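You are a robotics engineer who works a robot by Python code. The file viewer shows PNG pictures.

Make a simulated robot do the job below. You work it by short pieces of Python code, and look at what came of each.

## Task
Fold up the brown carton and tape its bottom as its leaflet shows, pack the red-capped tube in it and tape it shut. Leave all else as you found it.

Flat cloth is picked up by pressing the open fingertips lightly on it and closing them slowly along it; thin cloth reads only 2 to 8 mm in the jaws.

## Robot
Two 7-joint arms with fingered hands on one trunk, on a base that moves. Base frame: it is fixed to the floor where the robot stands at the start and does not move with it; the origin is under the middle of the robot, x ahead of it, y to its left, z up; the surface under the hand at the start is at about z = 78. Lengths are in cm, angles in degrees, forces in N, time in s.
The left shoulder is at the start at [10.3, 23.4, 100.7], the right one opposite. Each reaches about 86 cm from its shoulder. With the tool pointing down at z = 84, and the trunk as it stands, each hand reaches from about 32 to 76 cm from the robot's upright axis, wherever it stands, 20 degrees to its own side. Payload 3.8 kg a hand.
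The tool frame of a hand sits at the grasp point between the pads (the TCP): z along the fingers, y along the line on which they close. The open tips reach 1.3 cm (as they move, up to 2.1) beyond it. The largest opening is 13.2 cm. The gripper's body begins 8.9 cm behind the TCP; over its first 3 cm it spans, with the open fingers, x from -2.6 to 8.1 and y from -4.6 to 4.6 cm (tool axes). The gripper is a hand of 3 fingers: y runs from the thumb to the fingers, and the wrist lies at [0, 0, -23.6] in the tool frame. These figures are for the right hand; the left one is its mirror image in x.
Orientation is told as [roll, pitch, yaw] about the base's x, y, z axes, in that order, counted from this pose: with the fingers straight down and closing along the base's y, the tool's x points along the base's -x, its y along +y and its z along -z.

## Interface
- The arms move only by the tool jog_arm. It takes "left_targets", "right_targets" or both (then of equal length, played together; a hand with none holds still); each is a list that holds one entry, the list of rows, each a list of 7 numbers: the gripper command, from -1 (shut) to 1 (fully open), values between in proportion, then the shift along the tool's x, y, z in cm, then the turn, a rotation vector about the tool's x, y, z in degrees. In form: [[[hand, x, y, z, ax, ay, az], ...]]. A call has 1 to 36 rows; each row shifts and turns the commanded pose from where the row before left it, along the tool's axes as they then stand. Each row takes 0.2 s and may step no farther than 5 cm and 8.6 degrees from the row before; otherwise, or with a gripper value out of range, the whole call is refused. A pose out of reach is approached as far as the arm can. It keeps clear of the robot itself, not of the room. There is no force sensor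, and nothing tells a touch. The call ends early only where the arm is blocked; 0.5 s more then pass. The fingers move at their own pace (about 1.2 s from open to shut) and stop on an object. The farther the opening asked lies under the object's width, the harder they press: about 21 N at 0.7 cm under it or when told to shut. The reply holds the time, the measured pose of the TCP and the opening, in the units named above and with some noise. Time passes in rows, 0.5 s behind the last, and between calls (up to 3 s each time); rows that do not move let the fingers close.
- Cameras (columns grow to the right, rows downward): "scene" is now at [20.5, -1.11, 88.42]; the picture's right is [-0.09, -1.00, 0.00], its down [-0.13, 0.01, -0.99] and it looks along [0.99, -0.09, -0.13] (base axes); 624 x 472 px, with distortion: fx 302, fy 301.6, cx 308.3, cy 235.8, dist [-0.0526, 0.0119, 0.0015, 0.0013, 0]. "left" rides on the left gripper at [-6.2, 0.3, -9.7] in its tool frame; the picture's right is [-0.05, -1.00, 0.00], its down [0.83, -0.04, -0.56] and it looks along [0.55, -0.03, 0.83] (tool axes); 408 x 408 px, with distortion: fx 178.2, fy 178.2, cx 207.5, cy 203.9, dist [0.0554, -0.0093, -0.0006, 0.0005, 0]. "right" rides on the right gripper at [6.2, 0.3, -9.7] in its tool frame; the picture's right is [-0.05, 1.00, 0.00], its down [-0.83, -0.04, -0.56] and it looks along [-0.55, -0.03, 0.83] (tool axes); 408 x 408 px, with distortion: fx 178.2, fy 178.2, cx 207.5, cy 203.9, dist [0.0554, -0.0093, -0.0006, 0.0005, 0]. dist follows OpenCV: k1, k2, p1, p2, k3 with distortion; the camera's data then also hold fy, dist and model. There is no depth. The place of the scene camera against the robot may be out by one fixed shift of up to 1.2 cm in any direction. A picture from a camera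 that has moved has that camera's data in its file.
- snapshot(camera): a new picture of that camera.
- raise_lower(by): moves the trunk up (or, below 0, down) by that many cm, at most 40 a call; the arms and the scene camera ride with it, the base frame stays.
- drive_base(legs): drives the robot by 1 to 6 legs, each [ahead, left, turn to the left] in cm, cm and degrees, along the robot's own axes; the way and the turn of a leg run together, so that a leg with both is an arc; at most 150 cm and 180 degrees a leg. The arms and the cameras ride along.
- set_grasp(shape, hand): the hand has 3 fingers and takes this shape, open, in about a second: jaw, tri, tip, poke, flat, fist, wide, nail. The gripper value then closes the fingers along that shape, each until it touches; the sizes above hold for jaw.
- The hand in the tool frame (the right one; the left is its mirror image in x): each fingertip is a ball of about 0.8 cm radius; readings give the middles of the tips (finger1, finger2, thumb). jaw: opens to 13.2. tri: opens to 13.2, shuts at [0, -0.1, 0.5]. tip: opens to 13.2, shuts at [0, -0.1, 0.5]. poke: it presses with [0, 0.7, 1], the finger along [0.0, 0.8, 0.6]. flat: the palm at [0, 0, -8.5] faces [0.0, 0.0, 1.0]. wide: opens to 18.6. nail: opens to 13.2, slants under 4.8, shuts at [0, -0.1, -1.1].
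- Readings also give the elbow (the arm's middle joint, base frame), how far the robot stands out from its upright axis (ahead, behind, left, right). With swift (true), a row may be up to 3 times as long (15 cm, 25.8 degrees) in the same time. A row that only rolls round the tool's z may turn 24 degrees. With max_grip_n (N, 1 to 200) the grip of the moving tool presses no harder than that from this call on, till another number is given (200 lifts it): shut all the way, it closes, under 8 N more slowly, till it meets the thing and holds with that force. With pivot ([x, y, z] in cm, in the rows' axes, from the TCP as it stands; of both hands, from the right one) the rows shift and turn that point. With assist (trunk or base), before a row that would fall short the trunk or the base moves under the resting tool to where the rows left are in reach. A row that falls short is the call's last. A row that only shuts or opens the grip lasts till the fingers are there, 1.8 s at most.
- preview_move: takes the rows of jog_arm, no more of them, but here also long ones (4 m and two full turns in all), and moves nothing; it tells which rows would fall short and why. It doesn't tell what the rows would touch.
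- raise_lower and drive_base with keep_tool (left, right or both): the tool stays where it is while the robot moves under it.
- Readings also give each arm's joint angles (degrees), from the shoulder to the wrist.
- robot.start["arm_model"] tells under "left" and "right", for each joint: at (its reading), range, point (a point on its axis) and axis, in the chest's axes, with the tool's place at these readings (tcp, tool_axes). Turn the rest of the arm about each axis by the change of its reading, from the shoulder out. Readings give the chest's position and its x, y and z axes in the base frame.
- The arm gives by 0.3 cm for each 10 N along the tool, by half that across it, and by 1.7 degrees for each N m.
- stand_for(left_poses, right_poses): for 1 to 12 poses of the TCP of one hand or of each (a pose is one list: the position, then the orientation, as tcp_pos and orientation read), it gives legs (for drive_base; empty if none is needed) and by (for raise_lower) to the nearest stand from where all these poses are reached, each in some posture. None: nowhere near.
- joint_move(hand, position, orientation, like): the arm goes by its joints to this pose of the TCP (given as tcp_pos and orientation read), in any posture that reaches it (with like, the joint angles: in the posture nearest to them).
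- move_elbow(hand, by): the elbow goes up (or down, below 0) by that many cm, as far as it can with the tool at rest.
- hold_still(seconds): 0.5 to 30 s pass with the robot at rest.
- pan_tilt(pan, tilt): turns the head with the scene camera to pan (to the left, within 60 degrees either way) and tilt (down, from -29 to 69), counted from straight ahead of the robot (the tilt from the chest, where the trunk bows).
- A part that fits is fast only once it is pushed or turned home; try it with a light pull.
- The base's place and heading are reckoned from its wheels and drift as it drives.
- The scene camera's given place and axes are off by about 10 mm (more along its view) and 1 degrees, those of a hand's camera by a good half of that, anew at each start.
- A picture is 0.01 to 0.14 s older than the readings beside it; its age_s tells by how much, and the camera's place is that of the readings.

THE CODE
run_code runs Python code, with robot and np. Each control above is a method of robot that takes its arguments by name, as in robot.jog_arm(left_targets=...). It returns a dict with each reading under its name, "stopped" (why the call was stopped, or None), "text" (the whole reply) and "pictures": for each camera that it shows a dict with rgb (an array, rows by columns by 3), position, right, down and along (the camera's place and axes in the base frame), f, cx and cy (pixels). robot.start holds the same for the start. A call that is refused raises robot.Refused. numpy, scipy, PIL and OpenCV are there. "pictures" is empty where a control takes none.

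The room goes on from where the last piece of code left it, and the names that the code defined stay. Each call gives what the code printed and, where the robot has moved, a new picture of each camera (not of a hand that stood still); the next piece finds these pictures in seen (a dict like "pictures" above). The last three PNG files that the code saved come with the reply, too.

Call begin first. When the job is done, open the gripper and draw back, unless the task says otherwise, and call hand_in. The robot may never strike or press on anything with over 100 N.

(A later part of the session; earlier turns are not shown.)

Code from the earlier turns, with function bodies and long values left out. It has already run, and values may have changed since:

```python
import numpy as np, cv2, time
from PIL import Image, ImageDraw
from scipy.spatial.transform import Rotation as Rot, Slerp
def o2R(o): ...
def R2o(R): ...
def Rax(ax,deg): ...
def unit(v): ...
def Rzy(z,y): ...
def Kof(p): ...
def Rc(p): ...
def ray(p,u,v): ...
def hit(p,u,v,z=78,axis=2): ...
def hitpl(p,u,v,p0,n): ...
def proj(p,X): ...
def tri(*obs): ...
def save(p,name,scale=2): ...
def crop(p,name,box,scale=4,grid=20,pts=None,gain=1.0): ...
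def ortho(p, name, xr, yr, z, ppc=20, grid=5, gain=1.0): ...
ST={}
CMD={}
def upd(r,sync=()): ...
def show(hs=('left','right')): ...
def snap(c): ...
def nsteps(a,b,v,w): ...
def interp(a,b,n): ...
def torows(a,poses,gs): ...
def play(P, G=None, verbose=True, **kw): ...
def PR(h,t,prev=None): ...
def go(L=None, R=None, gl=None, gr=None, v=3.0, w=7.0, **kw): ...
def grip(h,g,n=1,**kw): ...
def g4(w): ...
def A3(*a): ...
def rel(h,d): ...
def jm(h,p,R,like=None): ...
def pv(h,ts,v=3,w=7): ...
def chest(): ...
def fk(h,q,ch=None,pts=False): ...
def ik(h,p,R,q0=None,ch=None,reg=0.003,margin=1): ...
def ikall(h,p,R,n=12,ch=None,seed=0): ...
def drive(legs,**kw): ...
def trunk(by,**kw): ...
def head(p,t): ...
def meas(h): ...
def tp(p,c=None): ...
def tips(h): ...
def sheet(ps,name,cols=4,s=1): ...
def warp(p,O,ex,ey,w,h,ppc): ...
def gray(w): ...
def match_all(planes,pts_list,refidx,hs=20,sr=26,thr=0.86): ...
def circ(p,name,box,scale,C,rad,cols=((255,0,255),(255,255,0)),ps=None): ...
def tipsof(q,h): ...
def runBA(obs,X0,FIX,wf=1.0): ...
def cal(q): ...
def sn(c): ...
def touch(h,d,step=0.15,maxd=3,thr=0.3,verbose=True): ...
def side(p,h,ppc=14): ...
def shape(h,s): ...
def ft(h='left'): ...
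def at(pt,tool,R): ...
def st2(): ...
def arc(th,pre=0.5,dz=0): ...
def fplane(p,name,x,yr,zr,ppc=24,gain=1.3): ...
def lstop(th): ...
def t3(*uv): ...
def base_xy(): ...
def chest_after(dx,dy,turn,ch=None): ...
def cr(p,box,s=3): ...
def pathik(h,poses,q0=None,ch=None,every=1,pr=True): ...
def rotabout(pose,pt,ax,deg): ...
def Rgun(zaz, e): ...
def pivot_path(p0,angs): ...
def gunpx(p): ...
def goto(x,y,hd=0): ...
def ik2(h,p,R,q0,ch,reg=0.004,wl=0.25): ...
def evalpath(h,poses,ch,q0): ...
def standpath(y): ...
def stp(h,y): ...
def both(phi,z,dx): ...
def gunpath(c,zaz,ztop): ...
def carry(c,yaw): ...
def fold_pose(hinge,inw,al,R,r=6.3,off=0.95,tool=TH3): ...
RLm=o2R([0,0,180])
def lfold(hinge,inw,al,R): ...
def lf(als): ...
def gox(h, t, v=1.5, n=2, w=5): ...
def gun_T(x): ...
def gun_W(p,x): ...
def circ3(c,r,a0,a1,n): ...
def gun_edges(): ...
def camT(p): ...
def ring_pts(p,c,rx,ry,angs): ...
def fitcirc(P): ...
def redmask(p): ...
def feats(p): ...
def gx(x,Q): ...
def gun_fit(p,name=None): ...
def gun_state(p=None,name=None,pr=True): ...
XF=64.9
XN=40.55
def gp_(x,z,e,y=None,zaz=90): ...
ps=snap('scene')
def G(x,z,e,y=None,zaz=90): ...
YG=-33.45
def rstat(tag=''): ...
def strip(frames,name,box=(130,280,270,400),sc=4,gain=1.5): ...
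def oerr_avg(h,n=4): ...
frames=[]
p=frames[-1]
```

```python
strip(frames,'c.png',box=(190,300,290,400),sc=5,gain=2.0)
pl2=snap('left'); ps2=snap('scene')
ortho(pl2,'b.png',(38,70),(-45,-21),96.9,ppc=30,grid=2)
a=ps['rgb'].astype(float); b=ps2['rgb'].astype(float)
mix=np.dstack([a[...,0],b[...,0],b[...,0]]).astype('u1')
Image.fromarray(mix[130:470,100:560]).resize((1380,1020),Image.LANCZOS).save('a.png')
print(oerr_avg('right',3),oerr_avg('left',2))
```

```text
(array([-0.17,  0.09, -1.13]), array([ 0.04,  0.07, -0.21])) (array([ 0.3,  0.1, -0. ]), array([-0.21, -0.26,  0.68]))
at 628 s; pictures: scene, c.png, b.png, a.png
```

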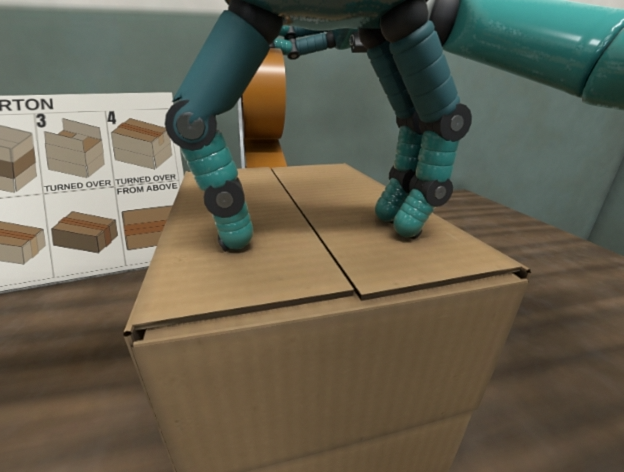

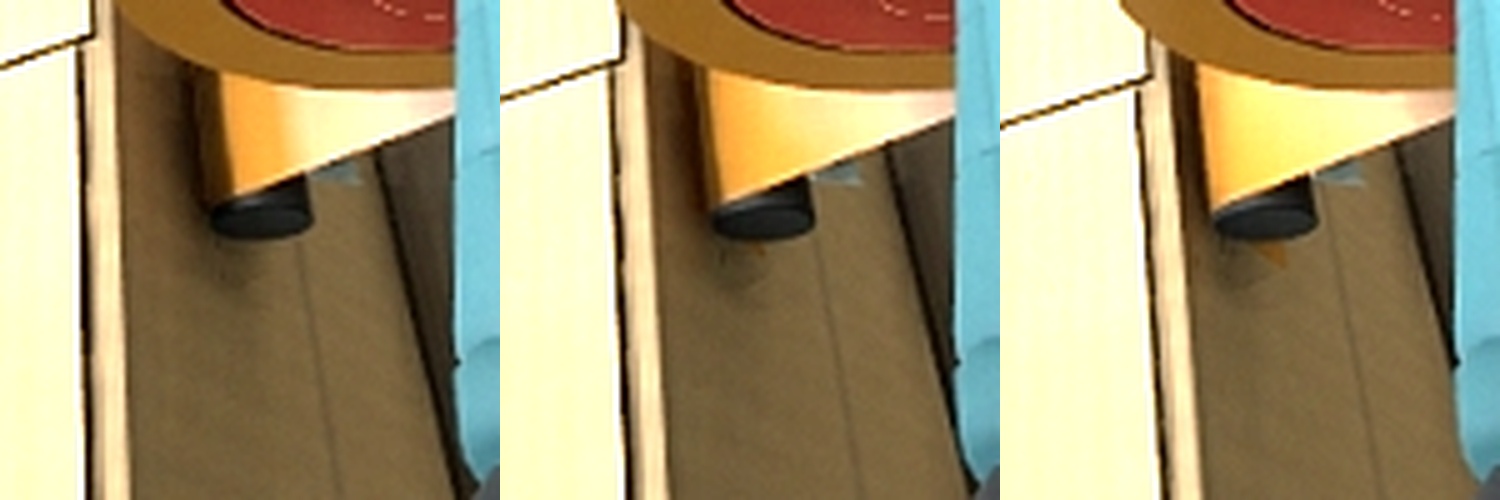

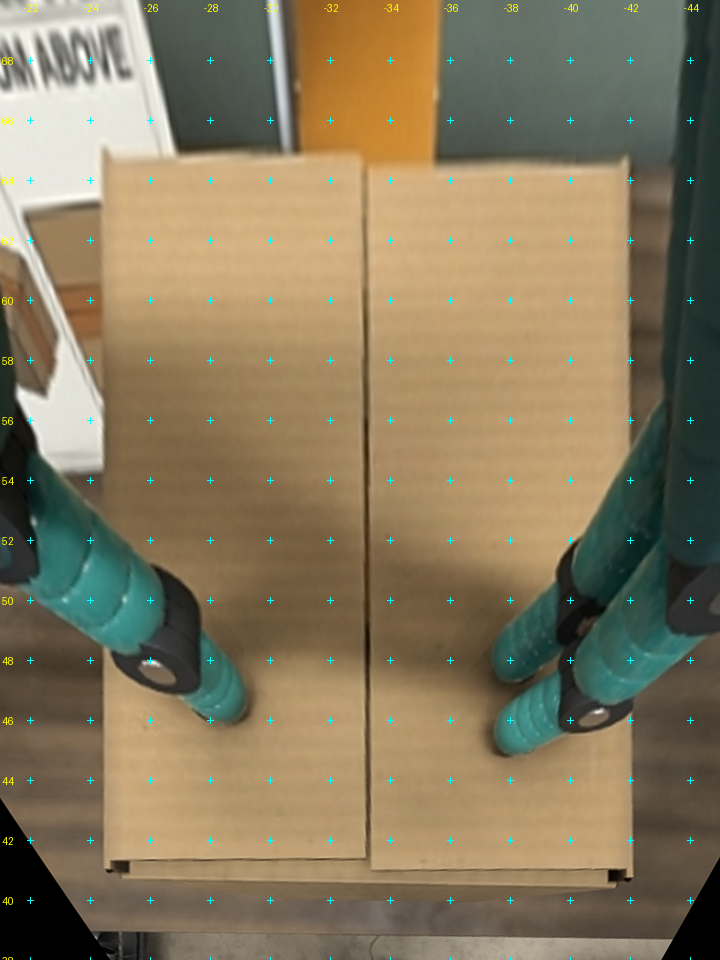

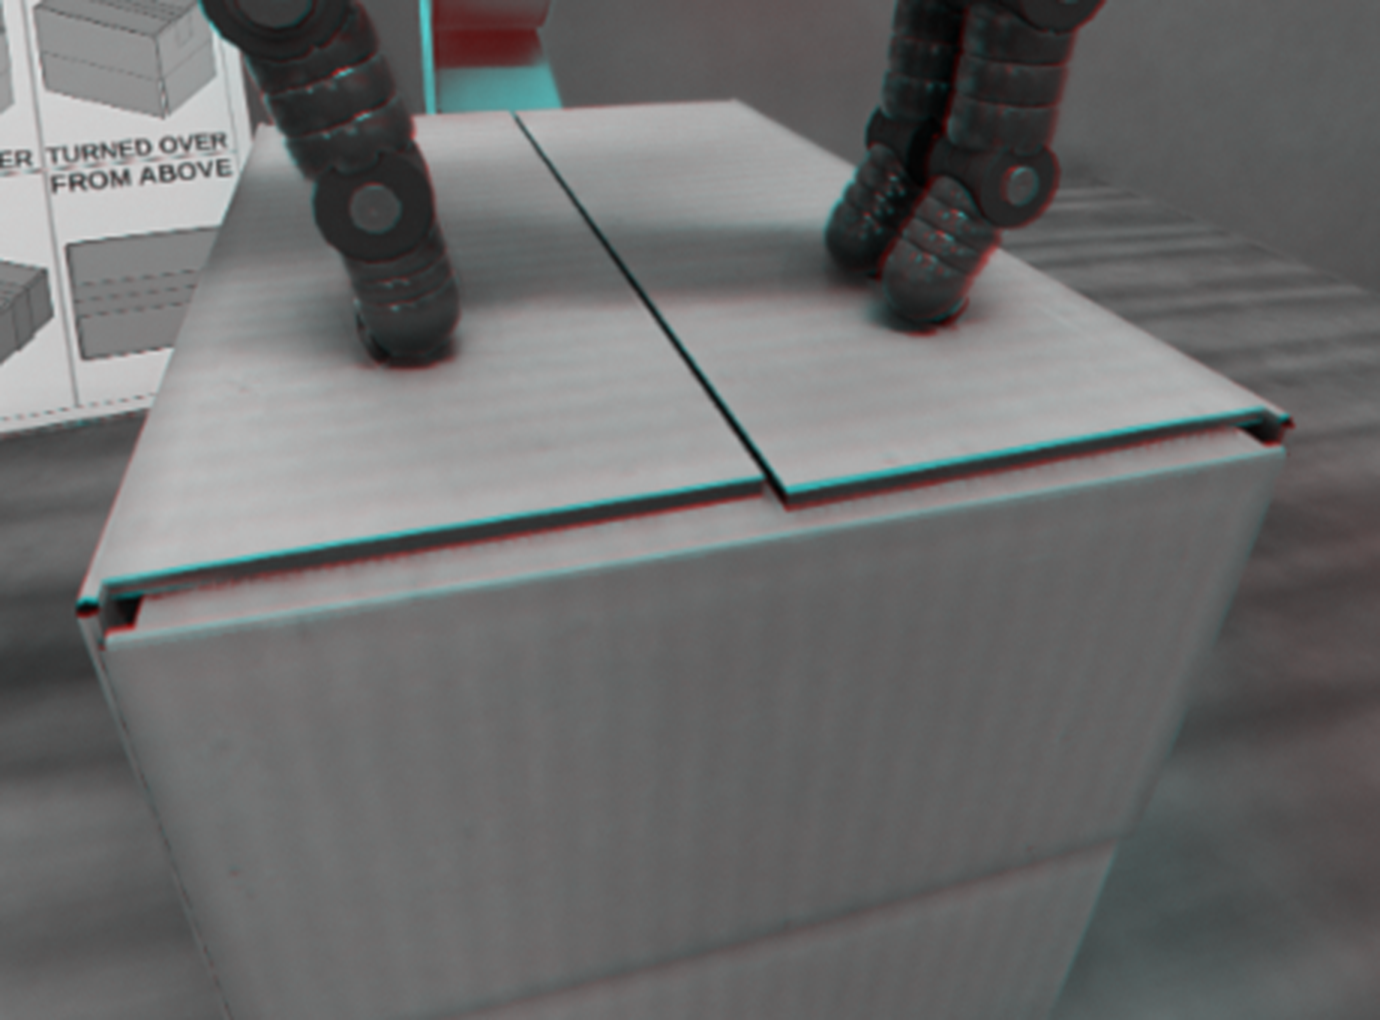

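```python
def Gd(x,z,eg,dl,y=None,zaz=90):
    # roller centre at x,z with the gun at eg and bent by dl in the hand
    p,_=G(x,z,eg,y,zaz); _,R=G(x,z,eg-dl,y,zaz)
    t=A3(np.sin(np.radians(eg)),0,np.cos(np.radians(eg)))
    return (p-Rax([0,0,1],zaz-90)@t*(-0.036*dl),R)
print(Gd(65.95,95.1,102,-18,YG-0.2)[0],CMD['right'][0])
frames=[]
for x,z,eg,dl in ((66.0,95.9,102,-18),(66.0,96.7,102,-18),(65.75,97.3,102,-17),(65.5,97.7,102,-14.5)):
    go(R=Gd(x,z,eg,dl,YG-0.2),v=0.4,w=1.5,verbose=False); p=rstat((x,z,dl)); frames.append(p)
strip(frames,'c.png',box=(185,300,285,400),sc=4,gain=1.3)
pl2=snap('left'); crop(pl2,'b.png',(130,260,290,400),6,grid=0)
```

```text
[ 72.3  -33.69 113.02] [ 72.33 -33.85 112.76]
(66.0, 95.9, -18) rot [  3.4   6.2 -18.3] sh [ 0.19  0.19 -0.44] roller [ 65.94 -32.8   96.12] ax [-0.02  1.    0.07] perr [-0.01  0.23 -0.13] oerr [-0.2  0.1 -1.1] w 1.7 | L [ 45.99 -33.23  98.32]
(66.0, 96.7, -18) rot [  3.6   6.4 -18.1] sh [ 0.2   0.16 -0.43] roller [ 65.98 -32.9   96.91] ax [-0.02  1.    0.07] perr [ 0.11  0.05 -0.18] oerr [-0.2  0.1 -1.1] w 1.7 | L [ 45.99 -33.23  98.32]
(65.75, 97.3, -17) rot [  2.7   5.5 -16.8] sh [ 0.23  0.16 -0.44] roller [ 65.46 -33.29  97.81] ax [-0.01  1.    0.05] perr [ 0.03 -0.02  0.02] oerr [ 0.1 -0.  -0.7] w 1.7 | L [ 46.03 -33.1   98.32]
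(65.5, 97.7, -14.5) rot [-0.2  2.8 -7.7] sh [-0.26  0.05 -0.09] roller [ 62.69 -33.77  98.71] ax [ 0.02  1.   -0.01] perr [-0.11  0.07 -0.06] oerr [ 0.2 -0.2 -0.1] w 1.67 | L [ 46.03 -33.1   98.33]
at 632 s; pictures: scene, right, c.png, b.png
```

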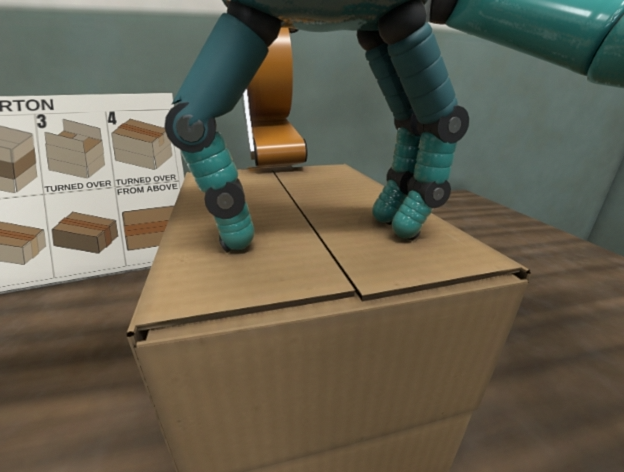

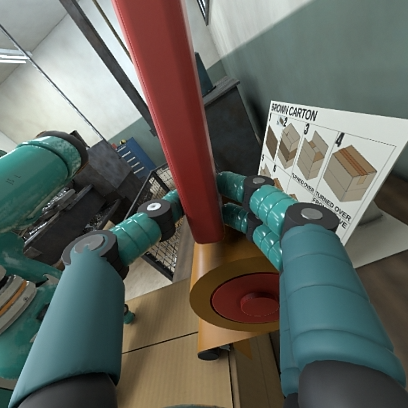

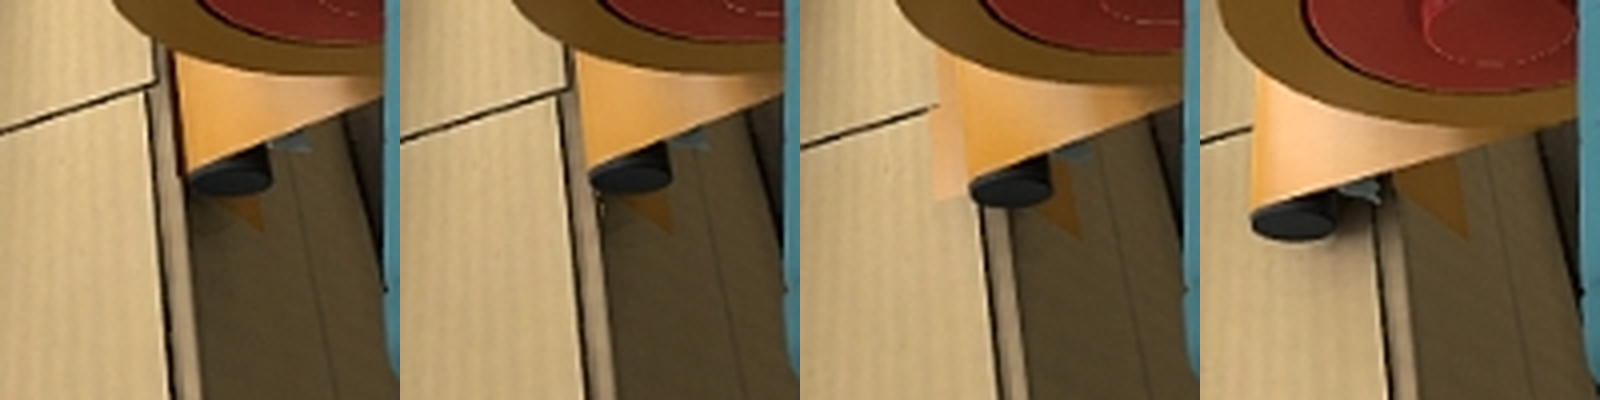

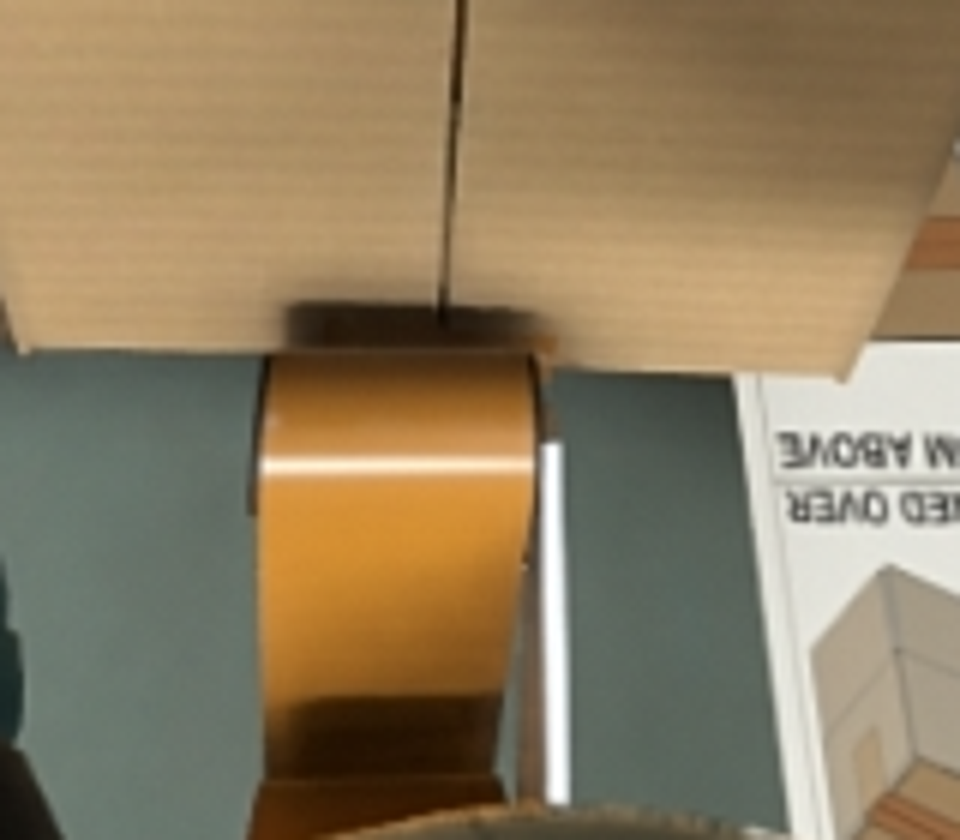

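```python
frames=[]
YG=-33.15
for x,z,eg,dl in ((63.0,98.3,106,-6),(63.0,98.0,105,-2),(63.0,98.0,105,2),(62.8,98.0,105,5)):
    go(R=Gd(x,z,eg,dl,YG),v=0.4,w=1.5,verbose=False); p=rstat((x,z,dl)); frames.append(p)
strip(frames,'c.png',box=(155,300,255,400),sc=4,gain=1.2)
pl2=snap('left'); crop(pl2,'b.png',(130,260,290,400),6,grid=0)
```

```text
(63.0, 98.3, -6) rot [-0.4  2.8 -7.2] sh [-0.28  0.05 -0.06] roller [ 62.83 -33.07  97.96] ax [ 0.02  1.   -0.01] perr [-0.09  0.25 -0.25] oerr [-0.1 -0.1  0.3] w 1.67 | L [ 46.03 -33.11  98.33]
(63.0, 98.0, -2) rot [-0.5  3.  -2.9] sh [-0.47 -0.03  0.06] roller [ 62.92 -32.98  97.81] ax [ 0.03  1.   -0.  ] perr [0.1  0.07 0.03] oerr [-0.1  0.   0.5] w 1.67 | L [ 46.08 -33.36  98.3 ]
(63.0, 98.0, 2) rot [-0.2  2.8  1.4] sh [-0.59 -0.06  0.11] roller [ 62.69 -32.86  97.66] ax [ 0.02  1.   -0.  ] perr [-0.1   0.14 -0.01] oerr [-0.2  0.3  0.5] w 1.67 | L [ 46.08 -33.35  98.28]
(62.8, 98.0, 5) rot [0.4 3.2 4.3] sh [-0.5  -0.08  0.08] roller [ 62.74 -33.02  97.69] ax [0.   1.   0.01] perr [-0.1   0.03  0.01] oerr [0.2 0.1 0.3] w 1.6 | L [ 46.08 -33.33  98.25]
at 636 s; pictures: scene, right, c.png, b.png
```

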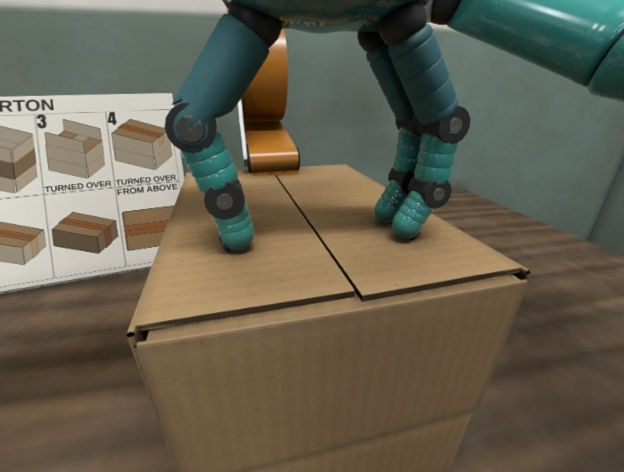

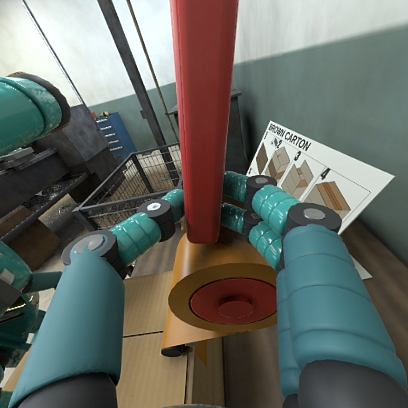

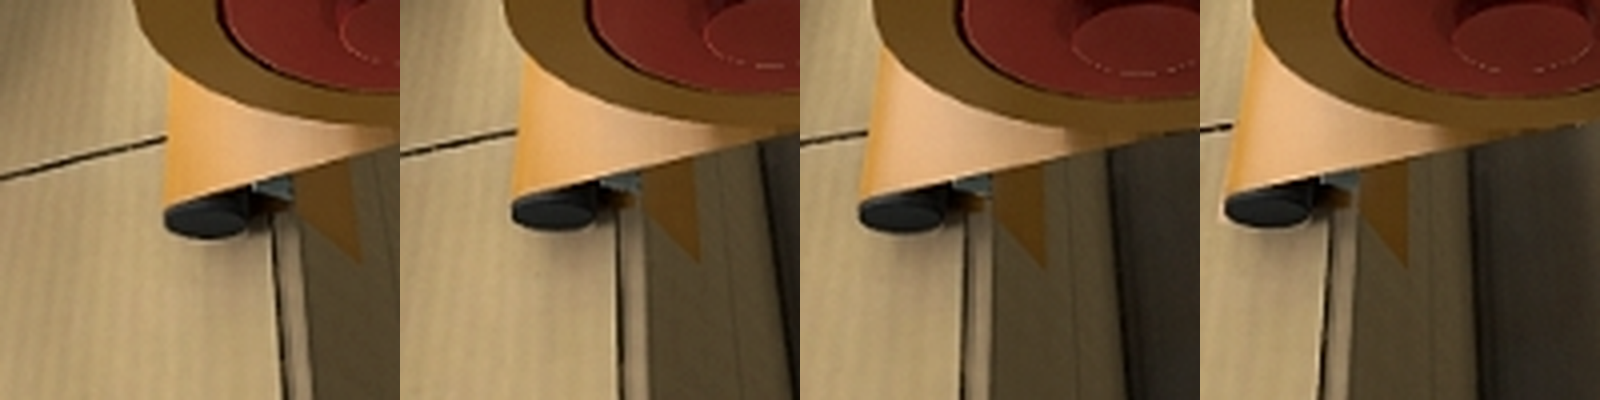

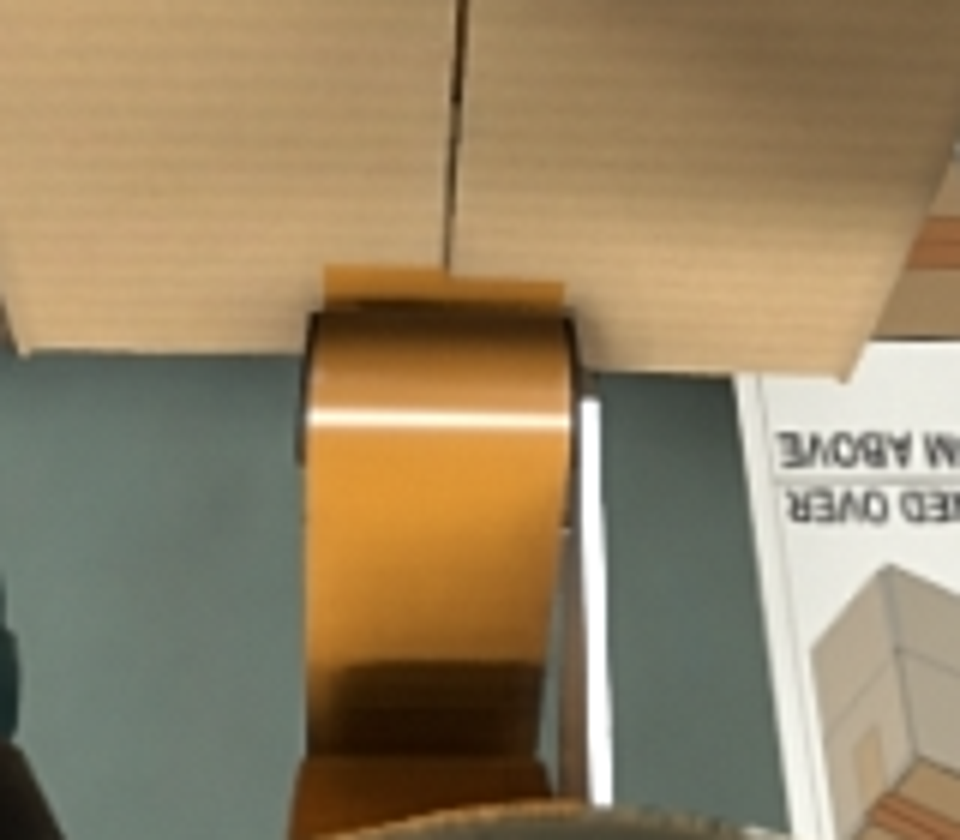

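```python
frames=[]; lf_=[]
for x in (61.5,60,58,56,54,52.5):
    go(R=Gd(x,98.0,105,5,YG),v=0.6,w=1.5,verbose=False); p=rstat(x); frames.append(p); lf_.append(snap('left'))
    xs,_,_,_=gun_state(p,pr=False)
    if abs(np.degrees(xs[2]))>14 or abs(np.degrees(xs[1]))>9: print('check'); break
strip([lf_[i] for i in (0,2,-1)],'b.png',box=(150,200,270,380),sc=4,gain=1.0)
crop(frames[-1],'c.png',(100,260,300,408),6,grid=0); show()
```

```text
61.5 rot [0.2 3.3 4.7] sh [-0.53 -0.06  0.12] roller [ 61.31 -32.85  97.68] ax [0.01 1.   0.01] perr [-0.11  0.12 -0.03] oerr [0.1 0.1 0.3] w 1.59 | L [ 46.08 -33.33  98.27]
60 rot [0.4 3.3 4.5] sh [-0.52 -0.05  0.09] roller [ 59.97 -32.99  97.71] ax [0.   1.   0.01] perr [-0.04  0.04  0.03] oerr [0.1 0.  0.3] w 1.66 | L [ 46.07 -33.34  98.28]
58 rot [0.2 3.4 4.6] sh [-0.55 -0.04  0.12] roller [ 57.89 -32.94  97.68] ax [0.01 1.   0.01] perr [-0.1   0.    0.02] oerr [0.1 0.  0.3] w 1.71 | L [ 46.07 -33.33  98.25]
56 rot [0.7 3.6 4.8] sh [-0.54 -0.05  0.09] roller [ 55.72 -32.87  97.64] ax [0.   1.   0.01] perr [-0.16  0.07 -0.08] oerr [-0.  -0.   0.4] w 1.71 | L [ 46.07 -33.32  98.27]
54 rot [1.2 3.8 4.8] sh [-0.49 -0.06  0.05] roller [ 54.01 -33.03  97.76] ax [-0.01  1.    0.02] perr [ 0.09 -0.09  0.  ] oerr [0.1 0.  0.3] w 1.69 | L [ 46.07 -33.32  98.27]
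52.5 rot [1.3 3.9 5. ] sh [-0.51 -0.06  0.07] roller [ 52.34 -33.11  97.68] ax [-0.01  1.    0.02] perr [ 0.01 -0.2  -0.1 ] oerr [-0.   0.   0.3] w 1.69 | L [ 46.07 -33.34  98.29]
L p [ 46.07 -33.34  98.29] z [-0.   -0.01 -1.  ] y [-0.   -1.    0.01] w 7.55 err [-0.13 -0.32  0.67] [ 0.3 -0.1  0. ] q [110.1, 18.1, -77.7, 91.6, 98.9, -84.5, -4.2]
R p [ 60.58 -33.41 115.25] z [ 0.    1.   -0.05] y [ 0.98 -0.01 -0.18] w 1.69 err [ 0.01 -0.2  -0.1 ] [ 0.   0.3 -0. ] q [42.7, 55.8, -7.8, 99.4, 131.9, -59.4, 45.4]
at 642 s; pictures: scene, right, b.png, c.png
```

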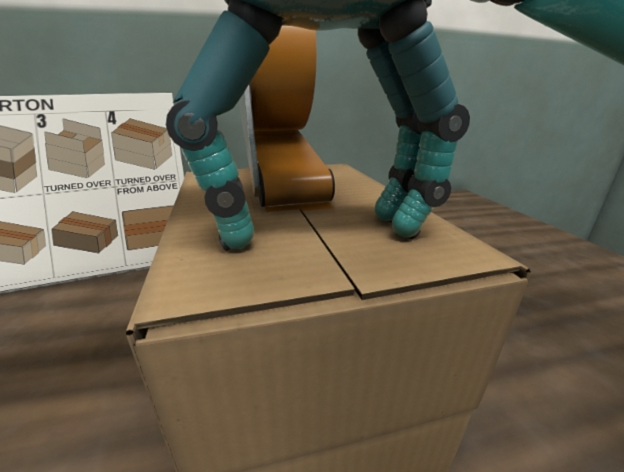

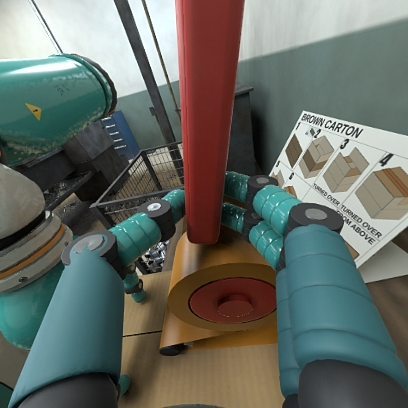

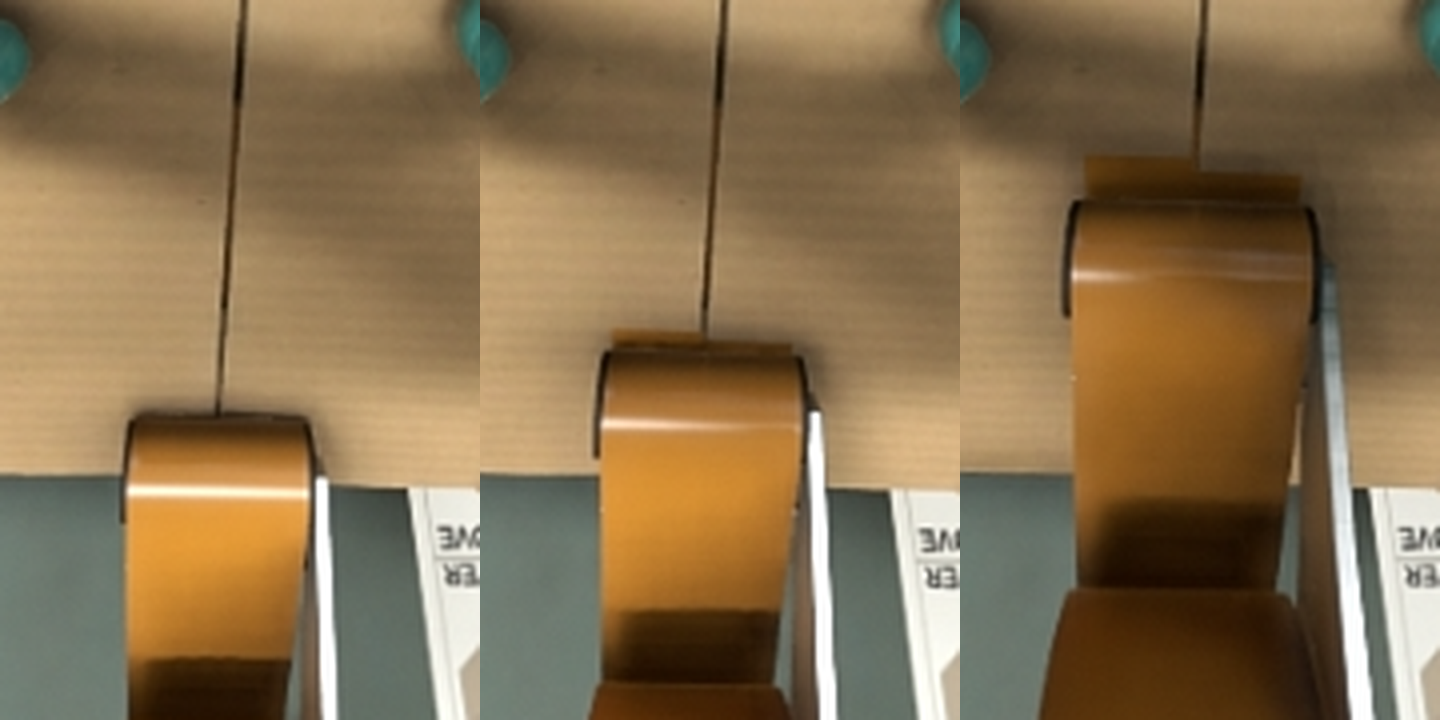

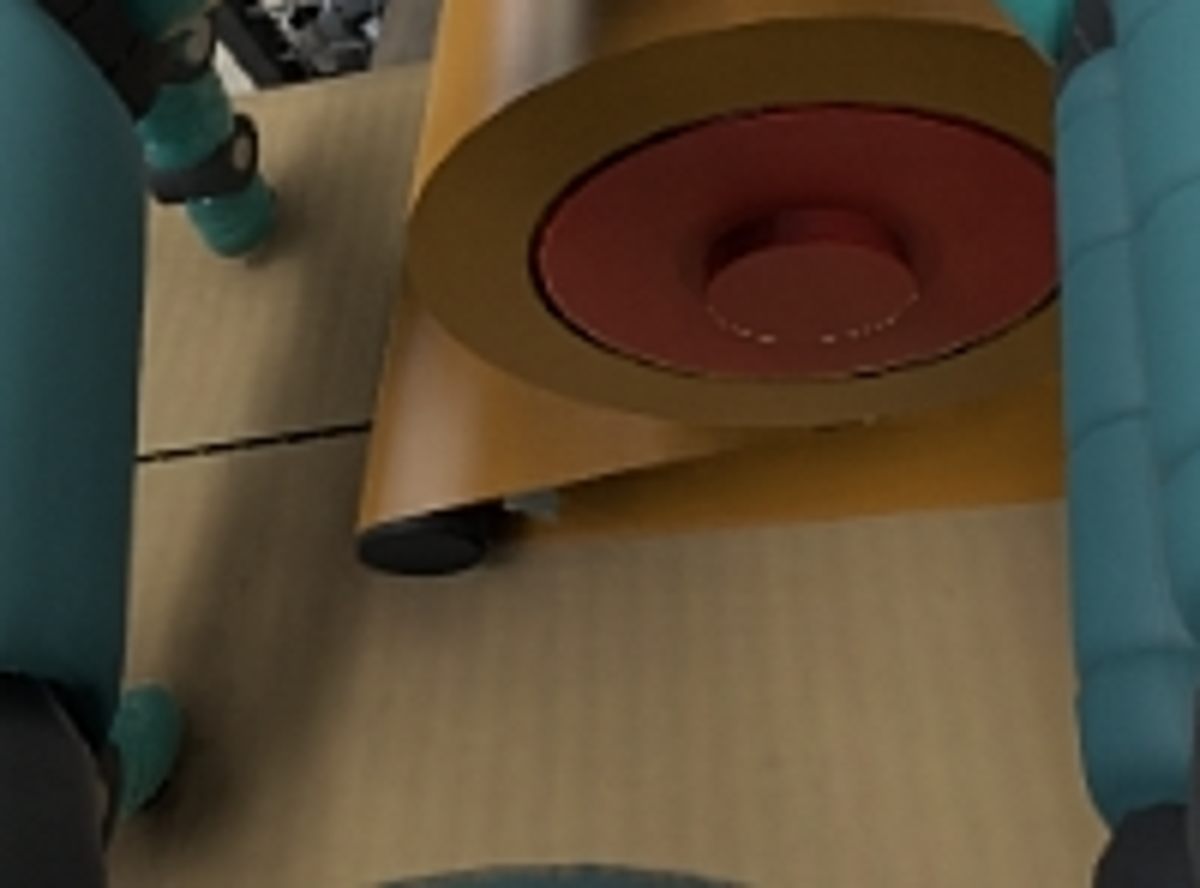

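```python
go(L=rel('left',A3(0,0,2)),v=0.5,verbose=False)
go(L=[rel('left',A3(-1,0,5)),(A3(44,-12,108),Rax([1,0,0],-12)@RLm)],v=2.5,w=4)
rstat()
qR=np.array(ST['right_joint angles'],float); qL=np.array(ST['left_joint angles'],float)
KB=[Gd(47,98,105,5,YG),Gd(41.5,98,105,5,YG),Gd(41.2,98.1,65,0,YG),Gd(41,98.1,30,0,YG),Gd(39.35,95.8,30,13,YG),Gd(39.35,91.3,30,13,YG),Gd(37,91,60,0,YG),Gd(34,89,90,0,YG)]
for k in KB: print(k[0].round(1),end='')
print()
for (bx,by,hd) in [(-8,-22,10),(-12,-22,10),(-10,-18,0),(-10,-22,0),(-8,-16,0),(-8,-18,-8),(-12,-27,9.8)]:
    b,h0=base_xy(); ch=chest_after(bx-b[0],by-b[1],hd-h0)
    we,wm,j,Q=evalpath('right',KB,ch,qR)
    lens=A3(bx,by,105)+Rax([0,0,1],hd)@A3(21.7,0,0)
    out=[]
    for Rl_ in (Rax([0,1,0],-20)@Rax([1,0,0],-30)@RLm,Rax([0,1,0],-35)@Rax([1,0,0],-25)@RLm):
        q,e=ik2('left',A3(49,-31,98),Rl_,qL,ch); out.append((round(e,1),q.round().tolist()))
    print((bx,by,hd),we,wm,j,'lens',lens.round(),Q[0].round(),Q[5].round(),out)
```

```text
L p [ 43.83 -11.97 107.92] z [ 0.   -0.2  -0.98] y [-0.   -0.98  0.2 ] w 7.56 err [-0.17  0.03 -0.08] [ 0.2 -0.2 -0.1] q [99.3, 62.0, -60.9, 117.7, 111.0, -87.6, -19.9]
 rot [1.4 4.  5.4] sh [-0.58 -0.05  0.12] roller [ 52.14 -32.8   97.61] ax [-0.01  1.    0.02] perr [-0.04  0.07 -0.16] oerr [ 0.2 -0.1  0.4] w 1.63 | L [ 43.83 -11.97 107.92]
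[ 55.1 -33.2 115.3][ 49.6 -33.2 115.3][ 36.1 -33.2 116.5][ 26.3 -33.5 110.3][ 24.9 -33.5 108.4][ 24.9 -33.5 103.9][ 30.3 -33.2 108.9][ 37.1 -33.1 107.8]
(-8, -22, 10) 0.01 11 45 lens [ 13. -18. 105.] [ 61.  50. -11.  60. 132. -81.  31.] [  3.  30.  21. 130. 117. -79. -35.] [(0.0, [97.0, 19.0, -71.0, 68.0, 87.0, -55.0, -37.0]), (0.0, [96.0, 21.0, -74.0, 82.0, 62.0, -53.0, -19.0])]
(-12, -22, 10) 0.02 18 44 lens [  9. -18. 105.] [ 72.  46. -14.  39. 130. -89.  24.] [  9.  31.  20. 123. 116. -79. -36.] [(0.0, [99.0, 13.0, -70.0, 52.0, 94.0, -56.0, -50.0]), (0.0, [98.0, 18.0, -76.0, 70.0, 69.0, -49.0, -28.0])]
(-10, -18, 0) 0.51 11 43 lens [ 12. -18. 105.] [ 88.  36. -22.  13. 129. -99.  13.] [ 16.  33.  13. 116. 119. -84. -38.] [(0.0, [96.0, 25.0, -72.0, 70.0, 84.0, -55.0, -31.0]), (0.0, [95.0, 26.0, -74.0, 82.0, 59.0, -55.0, -14.0])]
(-10, -22, 0) 0.08 18 44 lens [ 12. -22. 105.] [ 86.  33. -18.  20. 126. -94.  16.] [ 18.  30.   8. 120. 114. -80. -36.] [(0.0, [93.0, 31.0, -70.0, 76.0, 84.0, -55.0, -32.0]), (0.0, [92.0, 32.0, -72.0, 88.0, 59.0, -56.0, -15.0])]
(-8, -16, 0) 0.04 18 43 lens [ 14. -16. 105.] [ 80.  40. -17.  28. 129. -97.  19.] [ 13.  31.  18. 118. 121. -88. -38.] [(0.0, [96.0, 24.0, -72.0, 73.0, 82.0, -55.0, -25.0]), (0.0, [95.0, 24.0, -74.0, 84.0, 56.0, -57.0, -9.0])]
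(-8, -18, -8) 1.29 9 46 lens [ 13. -21. 105.] [ 92.  28. -30.  11. 135. -97.  12.] [ 22.  34.   2. 114. 121. -81. -40.] [(0.0, [91.0, 38.0, -70.0, 86.0, 77.0, -57.0, -18.0]), (0.0, [90.0, 37.0, -71.0, 96.0, 53.0, -62.0, -5.0])]
(-12, -27, 9.8) 0.01 15 45 lens [  9. -23. 105.] [ 72.  43. -15.  44. 128. -82.  26.] [ 11.  33.  10. 126. 111. -70. -34.] [(0.0, [96.0, 21.0, -69.0, 60.0, 93.0, -57.0, -50.0]), (0.0, [95.0, 26.0, -74.0, 77.0, 69.0, -49.0, -31.0])]
at 647 s; pictures: scene, left
```

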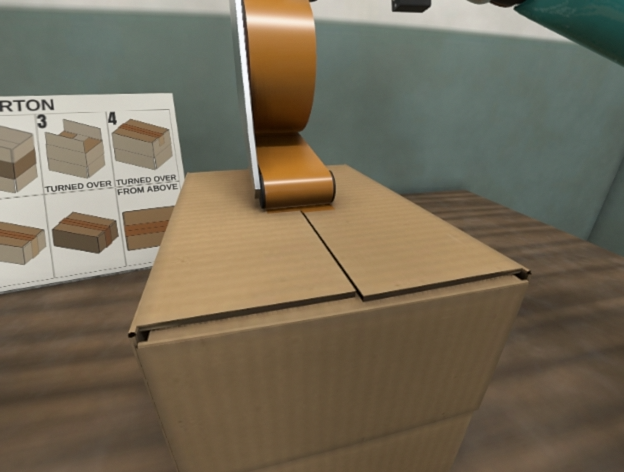

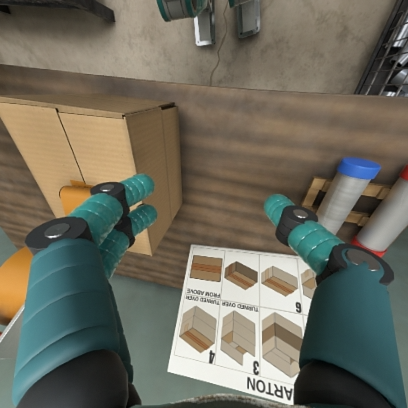

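```python
ps=snap('scene')
for x in (50.5,48.5,46.5,44.8):
    go(R=Gd(x,98.0,105,5,YG),v=0.6,w=1.5,verbose=False); p=rstat(x)
    s_=snap('scene'); a=cv2.cvtColor(ps['rgb'],cv2.COLOR_RGB2GRAY); b=cv2.cvtColor(s_['rgb'],cv2.COLOR_RGB2GRAY)
    m=cv2.matchTemplate(b[290:380,100:200],a[315:355,120:165],cv2.TM_CCOEFF_NORMED); loc=cv2.minMaxLoc(m)[3]; d=(loc[0]-20,loc[1]-25); print('  box corner px shift',d)
    if max(abs(d[0]),abs(d[1]))>8: break
crop(s_,'a.png',(100,100,560,380),3,grid=0); crop(p,'c.png',(100,260,300,408),6,grid=0)
```

```text
50.5 rot [1.3 4.1 5.5] sh [-0.57 -0.06  0.1 ] roller [ 50.07 -32.76  97.69] ax [-0.01  1.    0.02] perr [-0.07  0.07 -0.12] oerr [ 0.1 -0.1  0.4] w 1.63 | L [ 43.8  -11.99 107.93]
  box corner px shift (-1, 0)
48.5 rot [1.5 4.1 5.4] sh [-0.57 -0.05  0.1 ] roller [ 48.14 -32.74  97.67] ax [-0.01  1.    0.02] perr [-0.04  0.11 -0.12] oerr [ 0.1 -0.   0.4] w 1.63 | L [ 43.8  -11.99 107.93]
  box corner px shift (-2, 1)
46.5 rot [1.2 4.3 5.8] sh [-0.59 -0.05  0.11] roller [ 46.04 -32.75  97.72] ax [-0.    1.    0.02] perr [-0.01  0.03 -0.1 ] oerr [ 0.1 -0.1  0.5] w 1.67 | L [ 43.79 -11.99 107.94]
  box corner px shift (-2, -1)
44.8 rot [1.  4.3 5.5] sh [-0.56 -0.04  0.09] roller [ 44.47 -32.74  97.62] ax [0.   1.   0.02] perr [-0.01  0.03 -0.18] oerr [-0.  -0.1  0.4] w 1.67 | L [ 43.8  -11.99 107.93]
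  box corner px shift (-2, -1)
at 652 s; pictures: scene, right, a.png, c.png
```

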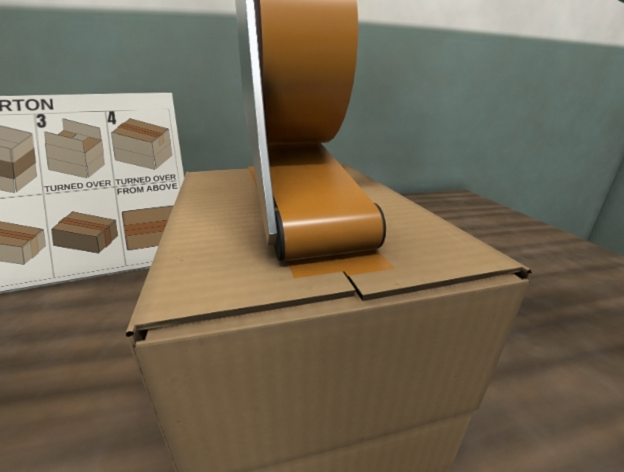

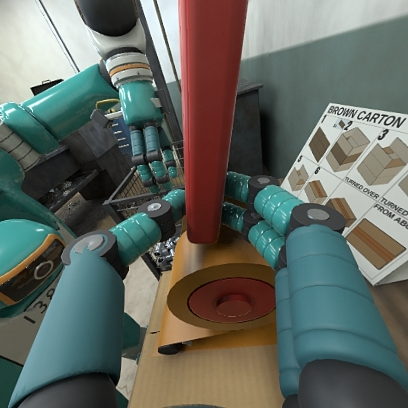

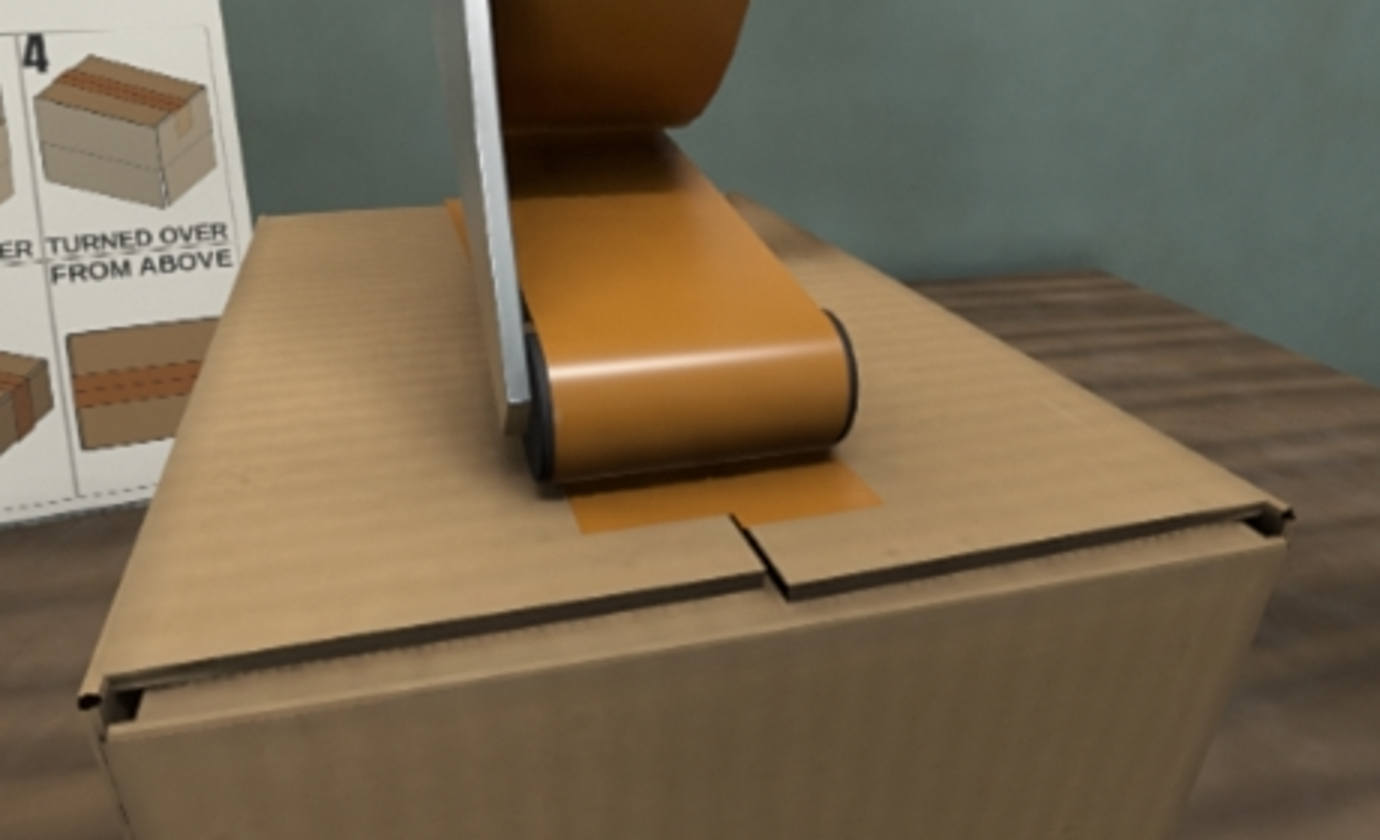

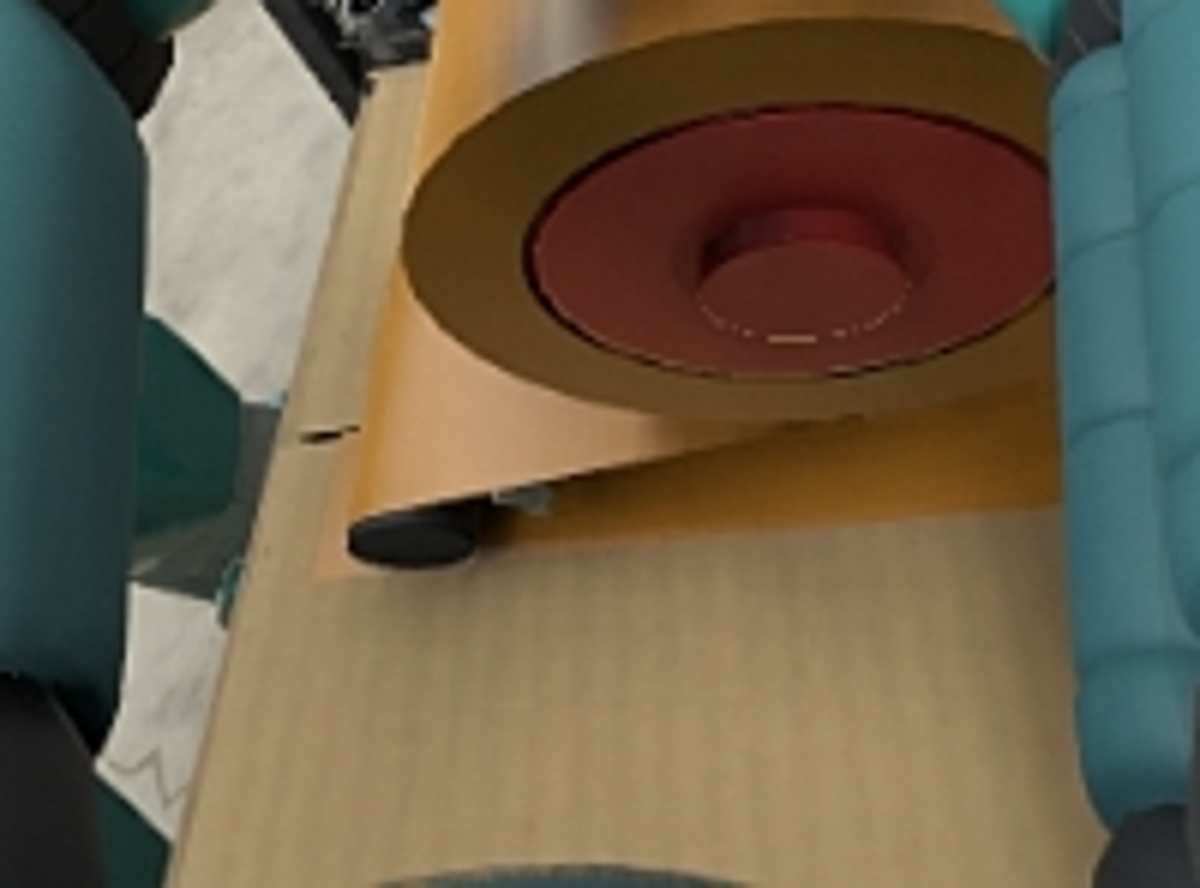

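```python
b,h0=base_xy(); d=Rax([0,0,1],-h0)@(A3(-11,-23,0)-b)
before=meas('right')
drive([[float(d[0]),float(d[1]),0]],keep_tool='right'); print(base_xy())
print(meas('right')[0]-before[0]); p=rstat(); show()
head(-22,22)
ps=snap('scene')
box=[A3(x,y,z) for x in(XN,XF) for y in(-24.4,-41.9) for z in(96.7,86.5)]+[A3(41,-33.1,96.9)]
crop(ps,'a.png',(160,110,470,360),4,grid=0,pts=box); crop(p,'c.png',(100,260,300,408),6,grid=0,pts=box)
```

```text
None [] [-13.51, -21.3, 3.9] [66.4, 28.0, 48.5, 50.8]
(array([-11.17, -22.62,   0.  ]), 10.0)
[-0.01 -0.03 -0.03]
 rot [1.1 4.7 6. ] sh [-0.58 -0.06  0.07] roller [ 44.32 -32.64  97.64] ax [0.   1.   0.03] perr [0. 0. 0.] oerr [0. 0. 0.] w 1.7 | L [ 23.68  -7.78 107.79]
L p [ 23.68  -7.78 107.79] z [ 0.   -0.21 -0.98] y [-0.   -0.98  0.21] w 7.56 err [0. 0. 0.] [0. 0. 0.] q [99.4, 62.1, -60.7, 117.9, 111.0, -87.6, -19.8]
R p [ 52.86 -33.21 115.14] z [ 0.    1.   -0.05] y [ 0.98 -0.01 -0.18] w 1.7 err [0. 0. 0.] [0. 0. 0.] q [63.3, 48.7, -11.8, 56.9, 131.2, -81.1, 30.7]
at 658 s; pictures: scene, left, a.png, c.png
```

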